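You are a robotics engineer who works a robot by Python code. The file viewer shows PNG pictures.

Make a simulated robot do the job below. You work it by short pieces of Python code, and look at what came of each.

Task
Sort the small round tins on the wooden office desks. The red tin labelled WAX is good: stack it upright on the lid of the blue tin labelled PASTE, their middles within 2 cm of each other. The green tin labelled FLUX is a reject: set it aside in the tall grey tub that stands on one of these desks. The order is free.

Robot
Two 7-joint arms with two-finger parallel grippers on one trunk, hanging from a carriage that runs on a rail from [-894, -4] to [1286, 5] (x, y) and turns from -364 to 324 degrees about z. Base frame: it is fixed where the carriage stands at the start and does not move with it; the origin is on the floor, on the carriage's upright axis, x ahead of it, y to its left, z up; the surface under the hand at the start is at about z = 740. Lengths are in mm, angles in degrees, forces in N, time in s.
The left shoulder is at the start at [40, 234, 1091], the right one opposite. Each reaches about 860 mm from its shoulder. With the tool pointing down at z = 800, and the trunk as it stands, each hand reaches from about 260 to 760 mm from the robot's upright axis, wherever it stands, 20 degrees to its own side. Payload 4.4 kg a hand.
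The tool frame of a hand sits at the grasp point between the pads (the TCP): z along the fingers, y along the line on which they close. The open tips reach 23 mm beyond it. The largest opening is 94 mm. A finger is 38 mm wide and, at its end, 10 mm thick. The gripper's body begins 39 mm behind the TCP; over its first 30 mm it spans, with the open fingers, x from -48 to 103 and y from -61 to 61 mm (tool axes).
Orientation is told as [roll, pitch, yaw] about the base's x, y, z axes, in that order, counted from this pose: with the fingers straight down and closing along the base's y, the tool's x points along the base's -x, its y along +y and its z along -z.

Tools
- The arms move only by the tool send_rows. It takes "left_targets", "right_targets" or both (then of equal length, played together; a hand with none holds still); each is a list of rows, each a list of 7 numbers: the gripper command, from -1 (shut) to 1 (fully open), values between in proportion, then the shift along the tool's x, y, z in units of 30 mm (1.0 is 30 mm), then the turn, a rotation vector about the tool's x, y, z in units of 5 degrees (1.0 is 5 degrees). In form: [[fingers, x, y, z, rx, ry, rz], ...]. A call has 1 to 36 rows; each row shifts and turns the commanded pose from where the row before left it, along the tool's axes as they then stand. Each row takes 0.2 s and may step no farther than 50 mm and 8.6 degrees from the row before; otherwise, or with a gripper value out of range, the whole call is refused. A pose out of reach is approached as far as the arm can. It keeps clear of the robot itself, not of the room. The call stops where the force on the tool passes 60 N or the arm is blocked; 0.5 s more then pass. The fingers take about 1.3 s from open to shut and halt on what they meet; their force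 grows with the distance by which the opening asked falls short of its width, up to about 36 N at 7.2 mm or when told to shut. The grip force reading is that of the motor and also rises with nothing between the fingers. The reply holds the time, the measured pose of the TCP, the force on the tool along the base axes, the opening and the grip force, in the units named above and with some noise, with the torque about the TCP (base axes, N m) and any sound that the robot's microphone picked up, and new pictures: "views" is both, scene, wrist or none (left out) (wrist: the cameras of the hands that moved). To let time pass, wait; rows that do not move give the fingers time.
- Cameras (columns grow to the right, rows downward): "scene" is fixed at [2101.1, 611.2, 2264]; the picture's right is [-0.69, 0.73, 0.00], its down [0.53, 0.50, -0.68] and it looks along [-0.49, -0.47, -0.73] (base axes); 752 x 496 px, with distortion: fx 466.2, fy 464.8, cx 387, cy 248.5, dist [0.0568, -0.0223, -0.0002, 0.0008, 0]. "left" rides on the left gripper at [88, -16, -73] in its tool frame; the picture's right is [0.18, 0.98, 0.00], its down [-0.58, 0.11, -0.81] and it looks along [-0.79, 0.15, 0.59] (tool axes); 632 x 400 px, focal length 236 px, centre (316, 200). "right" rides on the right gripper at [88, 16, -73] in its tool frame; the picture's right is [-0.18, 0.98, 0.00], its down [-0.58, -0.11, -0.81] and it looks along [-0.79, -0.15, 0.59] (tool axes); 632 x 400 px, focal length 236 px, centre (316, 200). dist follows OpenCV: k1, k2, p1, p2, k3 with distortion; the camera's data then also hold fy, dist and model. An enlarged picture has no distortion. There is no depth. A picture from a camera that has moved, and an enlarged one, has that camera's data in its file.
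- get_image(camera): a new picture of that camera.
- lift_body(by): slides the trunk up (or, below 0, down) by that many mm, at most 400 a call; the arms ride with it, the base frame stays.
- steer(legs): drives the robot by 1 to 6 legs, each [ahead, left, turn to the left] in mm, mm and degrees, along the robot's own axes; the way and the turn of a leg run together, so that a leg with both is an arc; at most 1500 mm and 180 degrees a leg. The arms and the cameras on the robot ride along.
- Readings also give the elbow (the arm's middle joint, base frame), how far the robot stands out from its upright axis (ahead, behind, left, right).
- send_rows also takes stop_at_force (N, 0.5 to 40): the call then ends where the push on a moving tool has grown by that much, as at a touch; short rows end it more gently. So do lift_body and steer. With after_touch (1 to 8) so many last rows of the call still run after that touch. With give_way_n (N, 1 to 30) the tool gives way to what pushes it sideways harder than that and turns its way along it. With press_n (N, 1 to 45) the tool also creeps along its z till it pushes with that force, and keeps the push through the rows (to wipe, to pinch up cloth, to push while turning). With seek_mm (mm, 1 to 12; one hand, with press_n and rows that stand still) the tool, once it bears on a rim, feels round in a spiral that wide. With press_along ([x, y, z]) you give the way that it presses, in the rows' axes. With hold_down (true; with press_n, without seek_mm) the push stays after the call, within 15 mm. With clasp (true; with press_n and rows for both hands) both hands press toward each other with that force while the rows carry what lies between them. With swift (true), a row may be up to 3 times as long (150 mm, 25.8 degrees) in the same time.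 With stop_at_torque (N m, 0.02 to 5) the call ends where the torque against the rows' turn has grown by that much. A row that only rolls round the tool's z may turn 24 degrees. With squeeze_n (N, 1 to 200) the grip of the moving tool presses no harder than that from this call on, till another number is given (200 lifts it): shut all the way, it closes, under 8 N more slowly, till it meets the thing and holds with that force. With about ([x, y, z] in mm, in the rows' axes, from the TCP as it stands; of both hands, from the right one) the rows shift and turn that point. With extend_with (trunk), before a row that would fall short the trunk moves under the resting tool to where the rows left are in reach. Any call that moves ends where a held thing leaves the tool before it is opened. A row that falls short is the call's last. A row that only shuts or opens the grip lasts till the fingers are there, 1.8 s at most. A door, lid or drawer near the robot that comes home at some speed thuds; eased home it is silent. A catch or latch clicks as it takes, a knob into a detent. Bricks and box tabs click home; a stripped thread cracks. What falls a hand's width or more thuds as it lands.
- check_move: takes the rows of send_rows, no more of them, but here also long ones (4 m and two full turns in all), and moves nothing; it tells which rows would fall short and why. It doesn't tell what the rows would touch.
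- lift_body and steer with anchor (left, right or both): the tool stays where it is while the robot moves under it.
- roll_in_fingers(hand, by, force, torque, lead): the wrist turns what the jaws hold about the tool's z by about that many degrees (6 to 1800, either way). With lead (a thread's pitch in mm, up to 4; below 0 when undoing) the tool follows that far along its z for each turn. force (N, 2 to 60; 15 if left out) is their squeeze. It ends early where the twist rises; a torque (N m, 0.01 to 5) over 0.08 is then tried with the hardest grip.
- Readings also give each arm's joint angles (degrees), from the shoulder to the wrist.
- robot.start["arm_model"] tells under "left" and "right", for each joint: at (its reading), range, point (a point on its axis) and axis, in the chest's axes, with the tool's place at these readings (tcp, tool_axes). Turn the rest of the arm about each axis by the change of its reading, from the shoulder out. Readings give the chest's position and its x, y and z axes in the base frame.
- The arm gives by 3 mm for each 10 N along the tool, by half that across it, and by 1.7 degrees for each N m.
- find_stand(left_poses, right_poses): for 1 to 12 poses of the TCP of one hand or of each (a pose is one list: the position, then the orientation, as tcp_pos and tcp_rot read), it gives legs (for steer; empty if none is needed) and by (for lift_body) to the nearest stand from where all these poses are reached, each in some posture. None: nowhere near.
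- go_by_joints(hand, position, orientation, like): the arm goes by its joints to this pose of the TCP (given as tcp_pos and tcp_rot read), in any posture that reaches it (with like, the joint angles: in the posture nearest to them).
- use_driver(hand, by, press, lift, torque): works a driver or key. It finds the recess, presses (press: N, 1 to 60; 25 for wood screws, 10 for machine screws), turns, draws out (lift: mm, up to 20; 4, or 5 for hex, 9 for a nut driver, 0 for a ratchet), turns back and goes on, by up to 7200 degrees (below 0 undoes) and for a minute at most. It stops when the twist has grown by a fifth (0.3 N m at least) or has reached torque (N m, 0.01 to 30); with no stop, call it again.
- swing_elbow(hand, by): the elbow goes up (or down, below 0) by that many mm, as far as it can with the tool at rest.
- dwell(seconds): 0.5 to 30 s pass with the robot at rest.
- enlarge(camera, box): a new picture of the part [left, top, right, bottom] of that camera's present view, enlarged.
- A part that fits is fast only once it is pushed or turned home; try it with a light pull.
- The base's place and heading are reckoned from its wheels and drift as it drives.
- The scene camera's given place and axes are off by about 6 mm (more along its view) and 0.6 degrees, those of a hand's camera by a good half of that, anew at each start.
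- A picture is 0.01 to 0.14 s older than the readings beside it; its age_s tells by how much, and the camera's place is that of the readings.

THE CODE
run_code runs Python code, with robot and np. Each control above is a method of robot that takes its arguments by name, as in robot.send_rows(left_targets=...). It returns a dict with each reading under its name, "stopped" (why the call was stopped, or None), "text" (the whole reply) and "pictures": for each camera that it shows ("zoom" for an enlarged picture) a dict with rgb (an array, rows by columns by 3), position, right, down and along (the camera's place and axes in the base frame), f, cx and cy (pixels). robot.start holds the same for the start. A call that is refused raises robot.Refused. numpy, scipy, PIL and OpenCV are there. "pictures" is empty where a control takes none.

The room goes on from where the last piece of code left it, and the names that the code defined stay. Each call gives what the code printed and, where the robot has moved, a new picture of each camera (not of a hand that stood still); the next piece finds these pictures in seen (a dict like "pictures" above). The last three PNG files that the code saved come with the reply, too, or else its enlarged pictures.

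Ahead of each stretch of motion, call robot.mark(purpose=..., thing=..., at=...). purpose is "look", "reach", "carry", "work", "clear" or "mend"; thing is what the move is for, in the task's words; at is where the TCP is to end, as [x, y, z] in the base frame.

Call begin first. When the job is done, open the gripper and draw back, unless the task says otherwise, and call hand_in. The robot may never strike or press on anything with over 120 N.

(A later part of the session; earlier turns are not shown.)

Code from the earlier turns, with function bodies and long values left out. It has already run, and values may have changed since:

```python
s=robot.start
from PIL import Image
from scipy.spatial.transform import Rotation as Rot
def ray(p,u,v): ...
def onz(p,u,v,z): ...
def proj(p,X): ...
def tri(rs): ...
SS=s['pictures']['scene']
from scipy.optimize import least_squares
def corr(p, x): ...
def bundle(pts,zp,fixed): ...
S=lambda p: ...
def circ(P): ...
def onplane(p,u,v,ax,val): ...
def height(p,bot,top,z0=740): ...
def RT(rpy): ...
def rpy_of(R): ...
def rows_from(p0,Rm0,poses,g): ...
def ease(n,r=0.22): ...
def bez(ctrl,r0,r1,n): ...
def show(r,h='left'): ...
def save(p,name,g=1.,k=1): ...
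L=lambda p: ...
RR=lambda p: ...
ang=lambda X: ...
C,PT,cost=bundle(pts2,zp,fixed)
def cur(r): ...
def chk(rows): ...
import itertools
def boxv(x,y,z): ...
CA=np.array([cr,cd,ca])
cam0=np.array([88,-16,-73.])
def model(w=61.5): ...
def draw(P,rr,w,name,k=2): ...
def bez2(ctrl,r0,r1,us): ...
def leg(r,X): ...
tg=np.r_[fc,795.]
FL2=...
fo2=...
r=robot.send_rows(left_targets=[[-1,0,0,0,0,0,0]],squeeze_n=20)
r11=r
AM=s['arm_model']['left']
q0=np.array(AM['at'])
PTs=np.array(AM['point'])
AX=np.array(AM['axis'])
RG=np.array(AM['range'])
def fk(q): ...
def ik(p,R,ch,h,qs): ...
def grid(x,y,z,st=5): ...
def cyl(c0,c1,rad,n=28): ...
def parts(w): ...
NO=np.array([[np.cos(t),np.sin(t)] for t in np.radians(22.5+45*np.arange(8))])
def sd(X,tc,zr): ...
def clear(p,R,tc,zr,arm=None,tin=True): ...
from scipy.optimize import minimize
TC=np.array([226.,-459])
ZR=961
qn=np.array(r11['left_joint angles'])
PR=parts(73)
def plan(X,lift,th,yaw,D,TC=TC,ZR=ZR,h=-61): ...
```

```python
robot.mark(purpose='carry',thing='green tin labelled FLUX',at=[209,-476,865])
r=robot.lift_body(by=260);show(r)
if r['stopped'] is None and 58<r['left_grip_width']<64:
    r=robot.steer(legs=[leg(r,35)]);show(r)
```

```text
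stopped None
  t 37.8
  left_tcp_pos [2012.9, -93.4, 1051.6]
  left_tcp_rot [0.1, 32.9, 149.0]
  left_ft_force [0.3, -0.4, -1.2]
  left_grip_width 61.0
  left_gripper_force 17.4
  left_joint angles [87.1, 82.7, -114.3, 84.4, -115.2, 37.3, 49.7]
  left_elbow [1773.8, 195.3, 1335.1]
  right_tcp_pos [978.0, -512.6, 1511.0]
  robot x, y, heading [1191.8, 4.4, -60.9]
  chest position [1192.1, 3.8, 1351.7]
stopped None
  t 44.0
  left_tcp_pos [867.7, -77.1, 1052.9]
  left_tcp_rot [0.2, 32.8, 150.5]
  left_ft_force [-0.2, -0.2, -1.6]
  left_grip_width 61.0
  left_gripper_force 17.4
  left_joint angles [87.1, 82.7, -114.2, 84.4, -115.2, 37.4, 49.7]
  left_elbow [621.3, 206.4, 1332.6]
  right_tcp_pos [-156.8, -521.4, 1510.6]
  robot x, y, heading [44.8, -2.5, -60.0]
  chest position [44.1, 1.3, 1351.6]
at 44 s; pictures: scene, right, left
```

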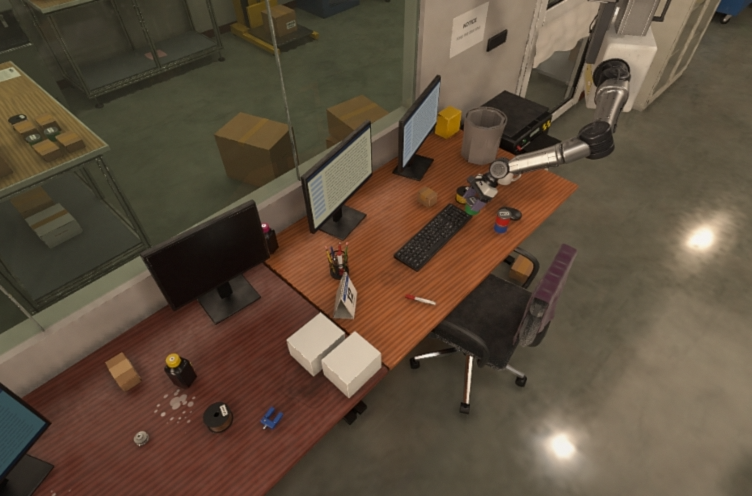

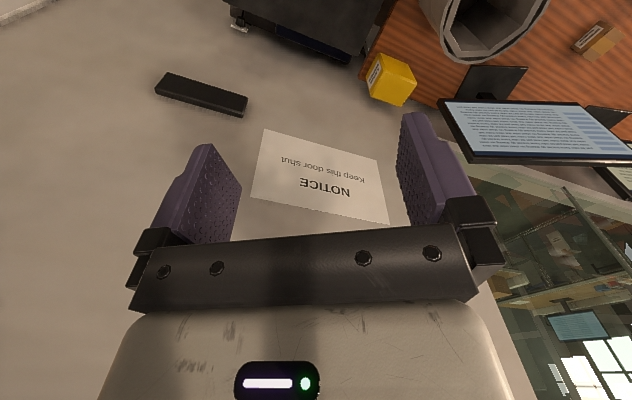

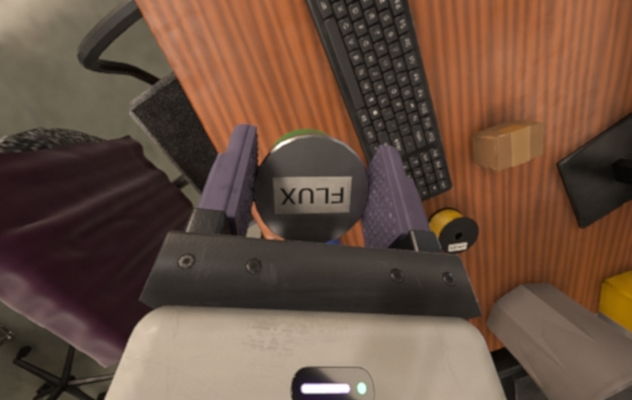

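```python
r12=r;p,o=cur(r12)
print('drift check',onz(L(seen['left']),459,237,790),PT['spool'])
poses=bez([p,[560,-330,1060],[209,-476,1085],[209,-476,1025]],o,[0,29,46],24)
print('least clearance',min(min(clear(pp,R_,TC,ZR).values()) for pp,R_ in poses))
rows=rows_from(p,RT(o),poses,-1)
if chk(rows):
    robot.mark(purpose='carry',thing='green tin labelled FLUX',at=[209,-476,865])
    r=robot.send_rows(left_targets=rows);show(r)
    T2=robot.enlarge(camera='scene',box=[435,65,565,170])['pictures']['zoom']
    TL2=robot.get_image(camera='left')['pictures']['left']
    save(T2,'t2.png');save(TL2,'tl2.png',.6,2)
```

```text
drift check [ 576.6 -294.5  790. ] [ 577.1 -298.3  790.4]
least clearance 26.840411248864015
max step 38.75986475153618 5.164073571395232
every row is in reach
stopped None
  t 49.1
  left_tcp_pos [209.3, -476.1, 1023.5]
  left_tcp_rot [0.0, 29.0, 46.1]
  left_ft_force [-0.2, 0.0, -0.7]
  left_grip_width 61.0
  left_gripper_force 17.2
  left_joint angles [83.7, 9.7, -112.6, 90.7, -104.4, 38.1, 14.2]
  left_elbow [484.0, -216.5, 1296.9]
  right_tcp_pos [-156.8, -521.2, 1510.5]
  robot x, y, heading [44.6, -2.5, -60.0]
  chest position [43.9, 0.7, 1351.7]
at 49 s; pictures: scene, left, t2.png, tl2.png
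```

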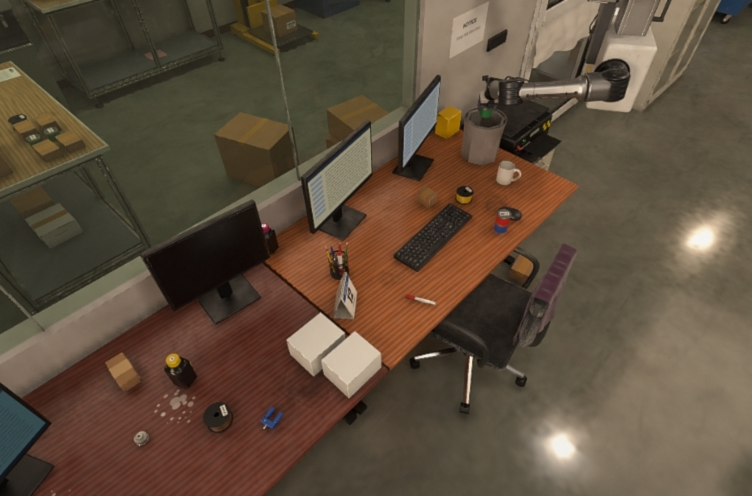

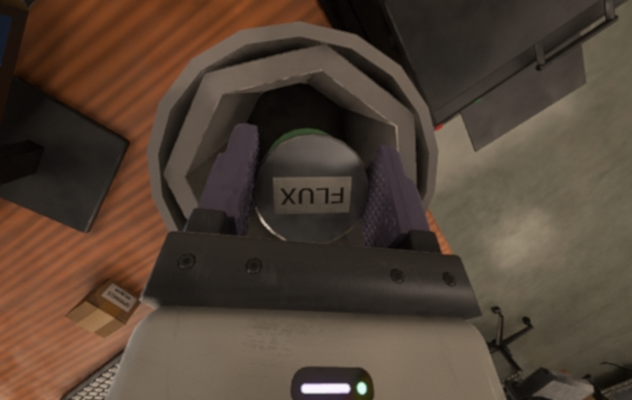

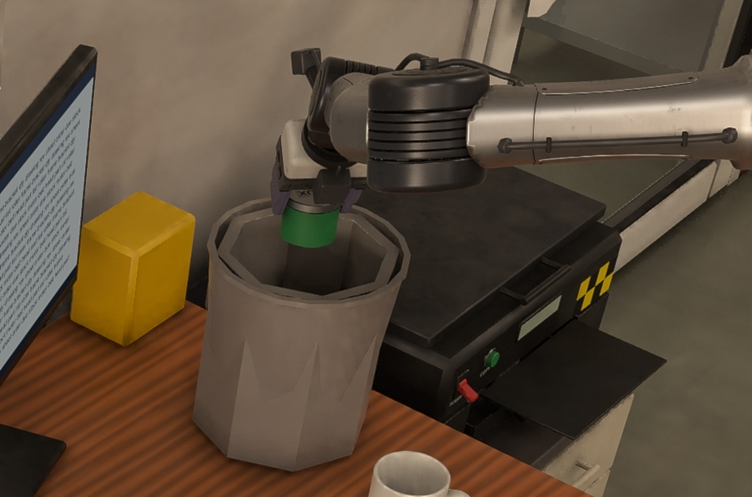

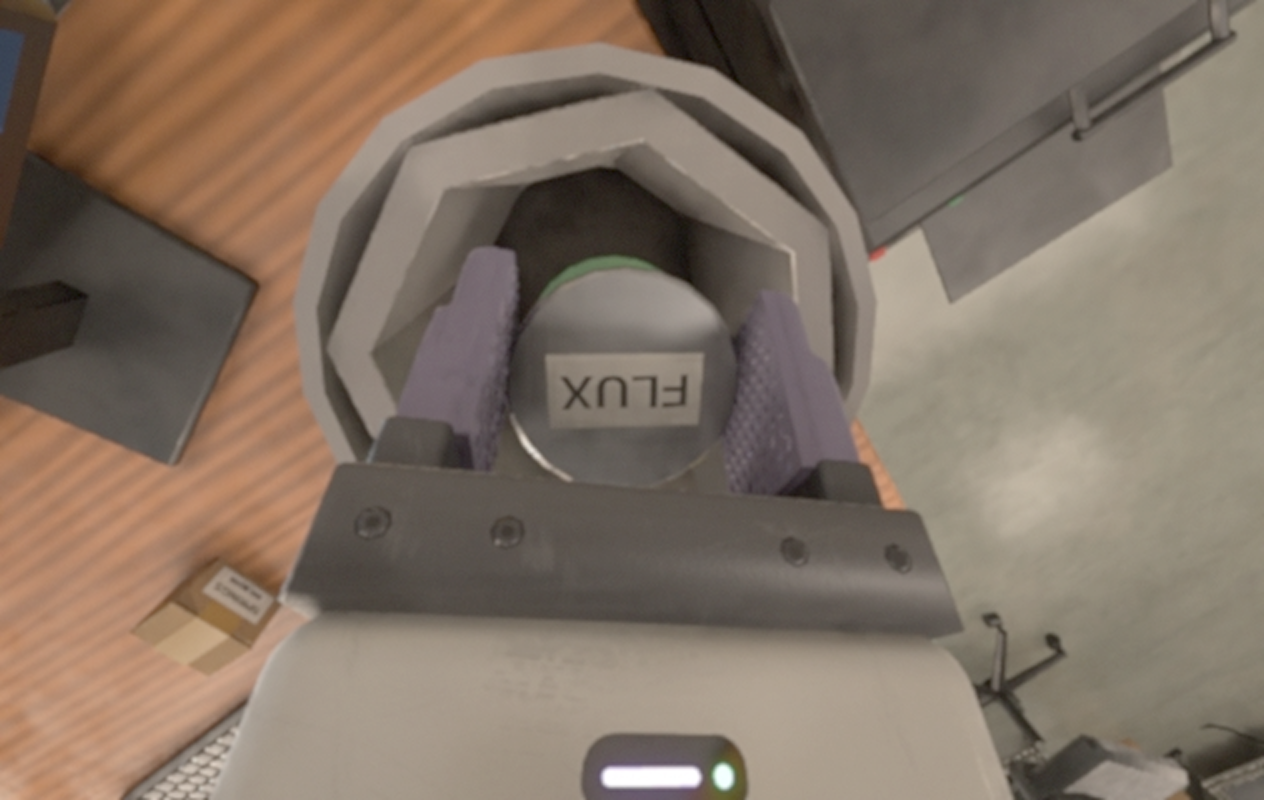

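```python
r13=r
ci=np.array([(371,353),(443,189),(644,141),(793,251)])/2;co=np.array([(329,350),(408,148),(652,90),(826,228)])/2
an=np.radians([-45,-90,-135,-180])
def rf(x,fixr=84.6):
    out=[]
    for cs,rad in((ci,fixr),(co,x[4])):
        for t,uv in zip(an,cs): out+=list(proj(L(TL2),[x[0]+rad*np.cos(t+x[3]),x[1]+rad*np.sin(t+x[3]),x[2]])-uv)
    return out
for fr in (84,84.6,85.5):
    o_=least_squares(rf,[226,-459,961,0,100],args=(fr,));print(fr,o_.x,np.degrees(o_.x[3]),np.abs(o_.fun).max())
o_=least_squares(rf,[226,-459,961,0,100]);TC2=o_.x[:2];ZR2=o_.x[2]
for z in (742,748,755): print(z,[np.linalg.norm(onz(L(TL2),u/2,v/2,z)[:2]-TC2) for u,v in((527,186),(615,167),(689,219))])
qn=np.array(r13['left_joint angles']);ch=np.array(r13['chest position'])
for th,D in((29,96),(29,99),(30,99)):
    R=RT([0,th,46]);pt=np.r_[TC2+[-17,-17.3],ZR2-D];q,err,P,A=ik(pt,R,ch,-60,qn)
    print(pt,q,P[3],{k:round(float(v),1) for k,v in clear(pt,R,TC2,ZR2,(A[4],A[5])).items()})
```

```text
84 [ 227.7 -460.   960.9    0.    97.8] 0.3714339395496577 1.4187664629741903
84.6 [ 228.  -459.6  959.7    0.    98.5] 0.37143392814767756 1.4187664482555817
85.5 [ 228.4 -459.   957.9    0.    99.5] 0.37143392014180293 1.4187664629696144
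742 [np.float64(81.98891284867693), np.float64(82.30057818840345), np.float64(87.50717723580802)]
748 [np.float64(81.6715719017586), np.float64(82.10261673654878), np.float64(86.67145173157444)]
755 [np.float64(81.30677446956496), np.float64(81.87309926674307), np.float64(85.71115824744811)]
[ 211.  -476.9  863.7] [  67.4    3.8 -117.8   69.6 -106.    27.1    3.3] [ 434.9 -213.4 1193.6] {'cam': 5.7, 'stalk': 18.5, 'box': 17.2, 'body': 17.3, 'rail': 21.4, 'flange': 10.1, 'fing': 9.4, 'tin': 24.7, 'wrist': 11.3, 'fore': 32.6}
[ 211.  -476.9  860.7] [  67.     3.6 -117.8   69.  -105.8   26.9    2.8] [ 433.4 -213.  1191.5] {'cam': 2.7, 'stalk': 15.9, 'box': 17.2, 'body': 17.3, 'rail': 21.4, 'flange': 10.0, 'fing': 9.4, 'tin': 24.7, 'wrist': 8.6, 'fore': 29.8}
[ 211.  -476.9  860.7] [  66.8    4.  -117.8   69.2 -106.3   25.8    3. ] [ 435.1 -211.6 1190.5] {'cam': 3.6, 'stalk': 17.5, 'box': 16.4, 'body': 16.9, 'rail': 21.6, 'flange': 8.4, 'fing': 9.2, 'tin': 24.7, 'wrist': 6.8, 'fore': 28.4}
at 49 s; pictures: none, as the robot has not moved
```

```python
p,o=cur(r13);OT=[0,29.3,46]
rows=rows_from(p,RT(o),bez([p,[211,-477,1000],[211,-477,900]],o,OT,8),-1)
if chk(rows):
    robot.mark(purpose='carry',thing='green tin labelled FLUX',at=[211,-477,863.5])
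    r=robot.send_rows(left_targets=rows);show(r)
    if r['stopped'] is None and np.linalg.norm(np.array(r['left_ft_force'])-[0,0,-1.2])<2.5:
        p,o=cur(r)
        rows=rows_from(p,RT(o),[(np.array([211,-477,z]),RT(OT)) for z in(886,875,869,866,863.5)],-1)
        r=robot.send_rows(left_targets=rows,stop_at_force=2.5);show(r)
    T3=robot.enlarge(camera='scene',box=[440,90,540,170])['pictures']['zoom']
    TL3=robot.get_image(camera='left')['pictures']['left']
    save(T3,'t2.png',.8,2);save(TL3,'tl2.png',.5,2)
```

```text
max step 17.98616227687744 0.04604242776653572
every row is in reach
stopped None
  t 51.2
  left_tcp_pos [210.0, -477.1, 900.8]
  left_tcp_rot [0.0, 29.0, 46.1]
  left_ft_force [-0.5, 0.0, -0.7]
  left_grip_width 61.0
  left_gripper_force 17.7
  left_joint angles [71.4, 5.3, -117.1, 75.8, -107.8, 29.8, 8.1]
  left_elbow [450.7, -217.3, 1218.9]
  right_tcp_pos [-156.8, -521.2, 1510.5]
  robot x, y, heading [44.6, -2.5, -60.0]
  chest position [43.4, 0.5, 1350.8]
stopped None
  t 53.3
  left_tcp_pos [210.6, -477.8, 862.2]
  left_tcp_rot [0.1, 29.4, 45.8]
  left_ft_force [0.3, -0.2, -1.7]
  left_grip_width 61.0
  left_gripper_force 17.4
  left_joint angles [66.9, 3.6, -117.5, 68.9, -104.9, 26.7, 1.3]
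  left_elbow [433.7, -209.9, 1191.8]
  right_tcp_pos [-156.9, -521.2, 1510.5]
  robot x, y, heading [44.6, -2.4, -60.0]
  chest position [43.3, 0.5, 1350.8]
at 53 s; pictures: scene, left, t2.png, tl2.png
```

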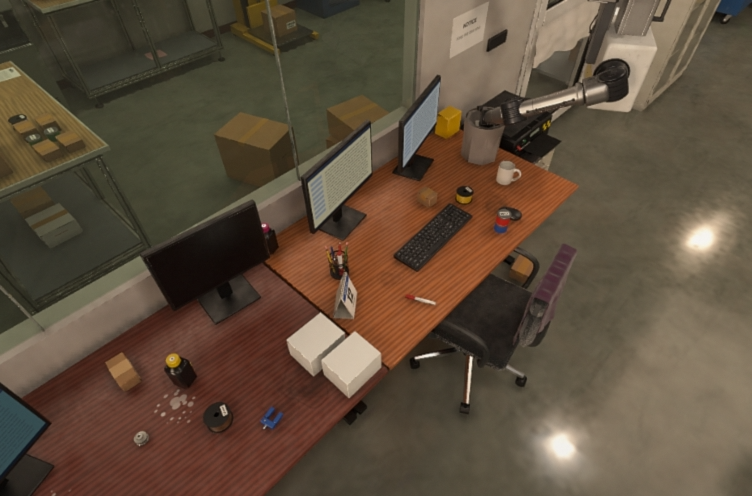

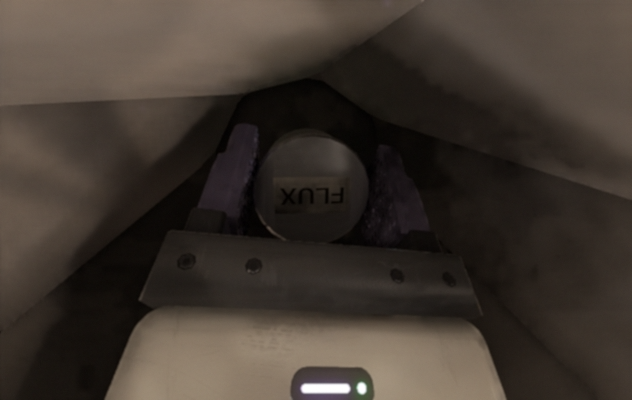

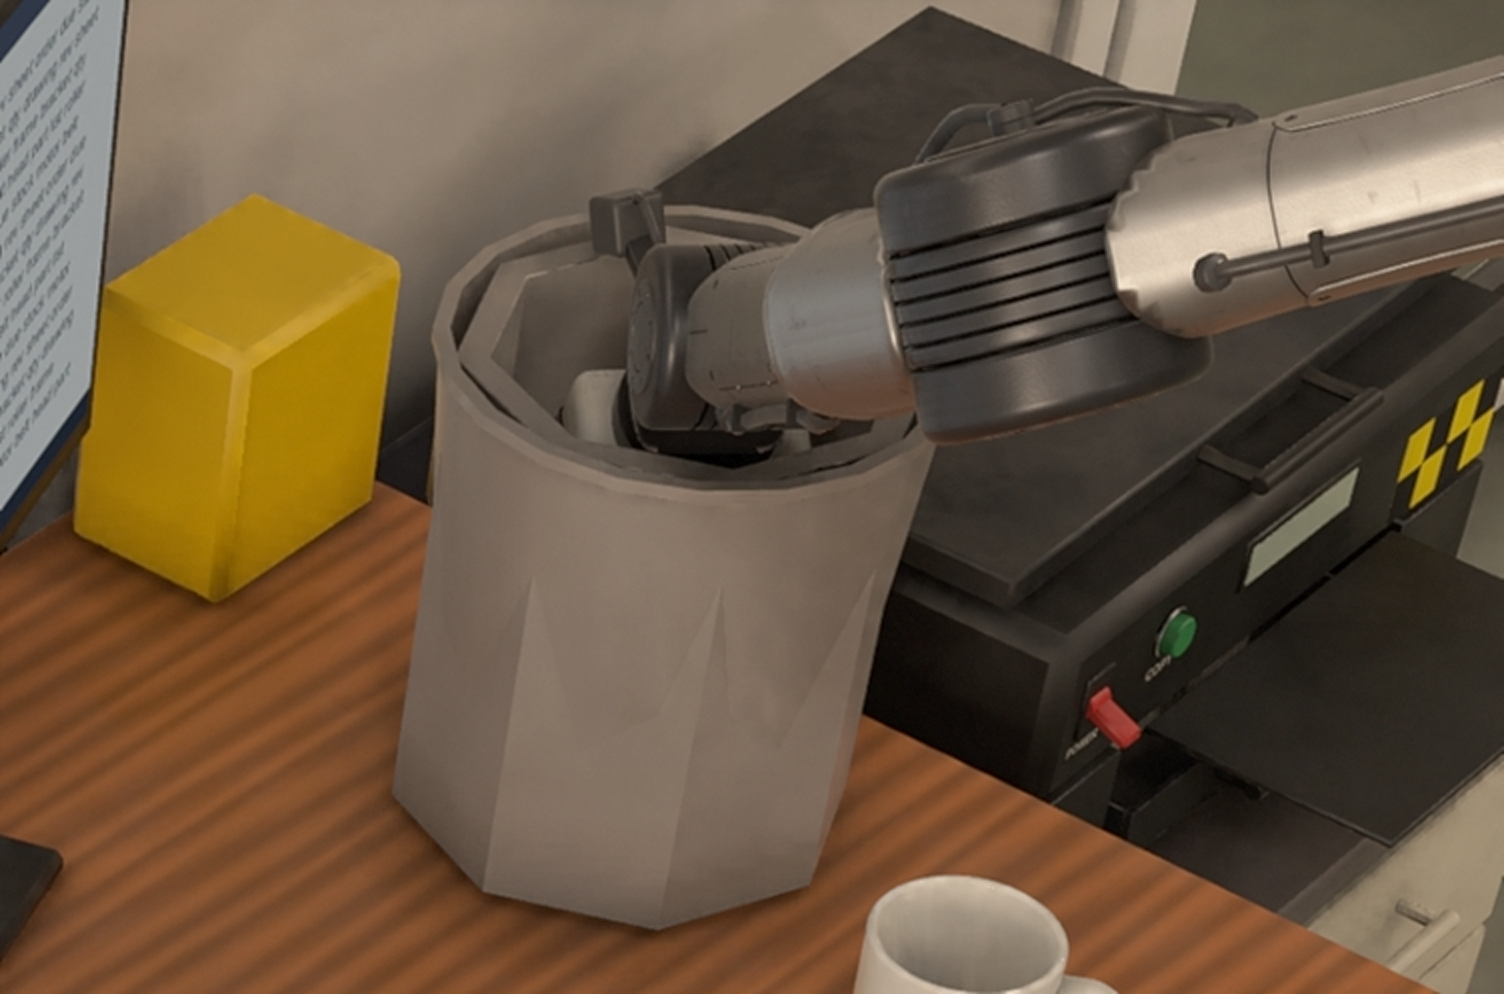

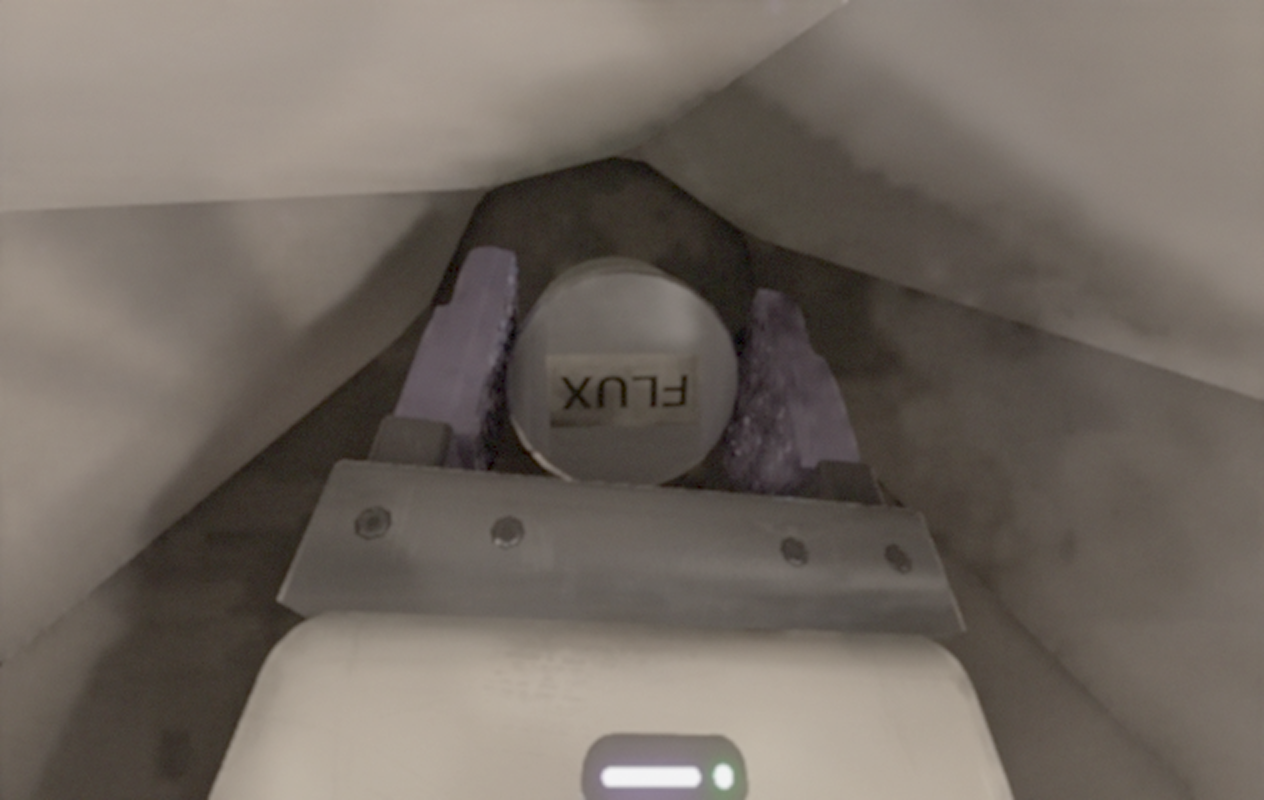

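```python
r14=r;p,o=cur(r14)
poses=bez([p,[213,-475,900],[215,-472,1090]],o,OT,10)
g=[.52 if pp[2]<1000 else 1 for pp,_ in poses]
rows=[[.52,0,0,0,0,0,0],[.52,0,0,0,0,0,0]]+rows_from(p,RT(o),poses,g)
if chk(rows):
    robot.mark(purpose='clear',thing='green tin labelled FLUX',at=[215,-472,1090])
    r=robot.send_rows(left_targets=rows);print(r['text'])
    E1=robot.enlarge(camera='left',box=[215,50,415,200])['pictures']['zoom']
    E2=robot.enlarge(camera='scene',box=[420,90,560,250])['pictures']['zoom']
    E3=robot.get_image(camera='scene')['pictures']['scene']
    save(E1,'e1.png',.5);save(E2,'e2.png')
    Image.fromarray(np.clip(3*np.abs(E3['rgb'].astype(int)-SS['rgb']),0,255).astype(np.uint8)).save('e3.png')
```

```text
max step 27.077281000020037 0.03351993358107465
every row is in reach
t: 56.6
left_tcp_pos: [215.8, -471.1, 1092.2]
left_tcp_rot: [0.0, 29.4, 45.8]
left_ft_force: [-0.3, -0.4, 0.4]
left_ft_torque: [-0.04, 0.0, 0.02]
left_grip_width: 93.9
left_gripper_force: 0.0
left_joint angles: [89.6, 13.0, -109.2, 96.9, -100.0, 42.1, 14.0]
left_elbow: [503.6, -209.8, 1339.4]
right_tcp_pos: [-156.9, -521.3, 1510.6]
right_tcp_rot: [0.0, -0.1, -59.7]
right_ft_force: [0.0, 1.0, 0.7]
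right_ft_torque: [0.01, -0.03, -0.03]
right_grip_width: 93.9
right_gripper_force: 0.0
right_joint angles: [5.1, 126.5, 18.8, 102.2, 131.8, -102.1, 21.4]
right_elbow: [-388.3, -309.3, 1584.6]
left joints allow a turn about the tool's z of: [190.0, -200.0]
trunk travel left (down, up): [-489.0, 281.0]
robot x, y, heading: [44.6, -2.5, -60.0]
stands out: [557.0, 94.0, 357.0, 611.0]
chest position: [44.5, 0.6, 1353.1]
chest axes: [[0.5043, -0.8635, 0.0], [0.8635, 0.5043, 0.0], [0.0, 0.0001, 1.0]]
at 57 s; pictures: scene, left, e1.png, e2.png, e3.png
```

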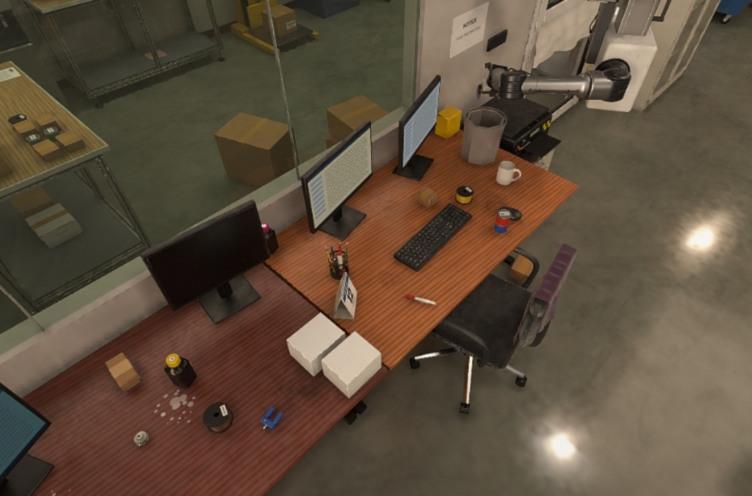

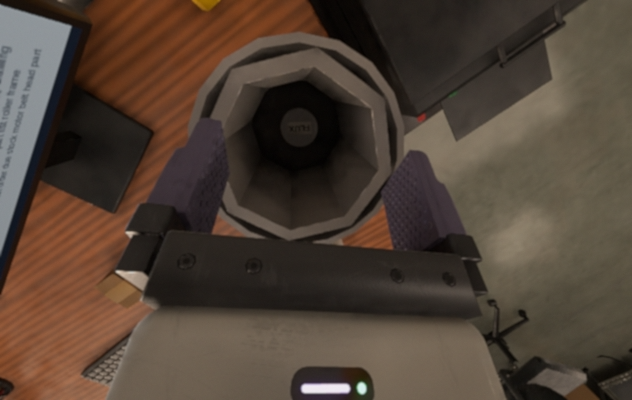

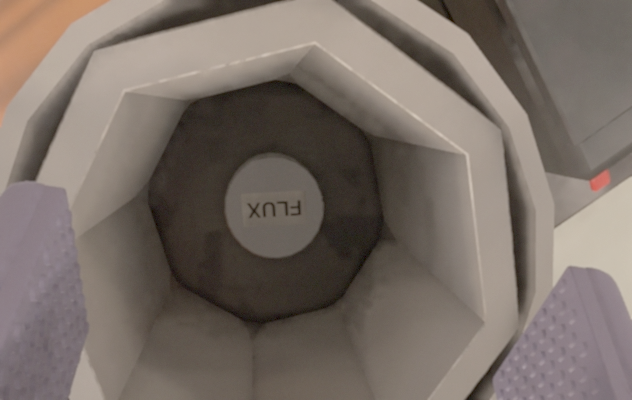

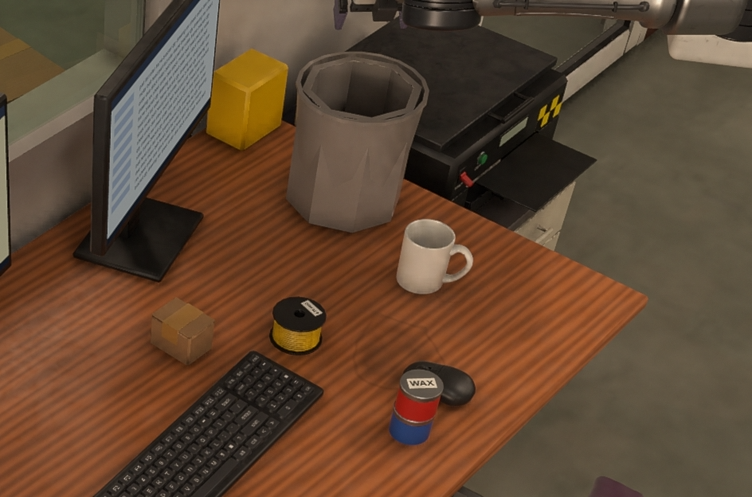

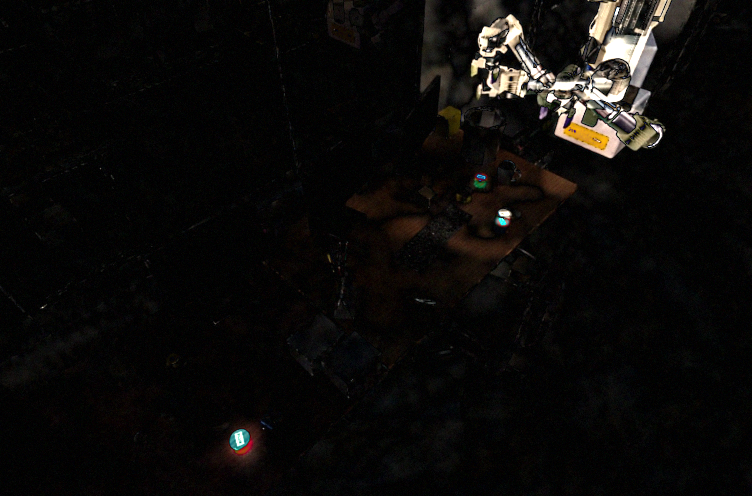

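Request:
hand_in()

```text
Handed in.
```

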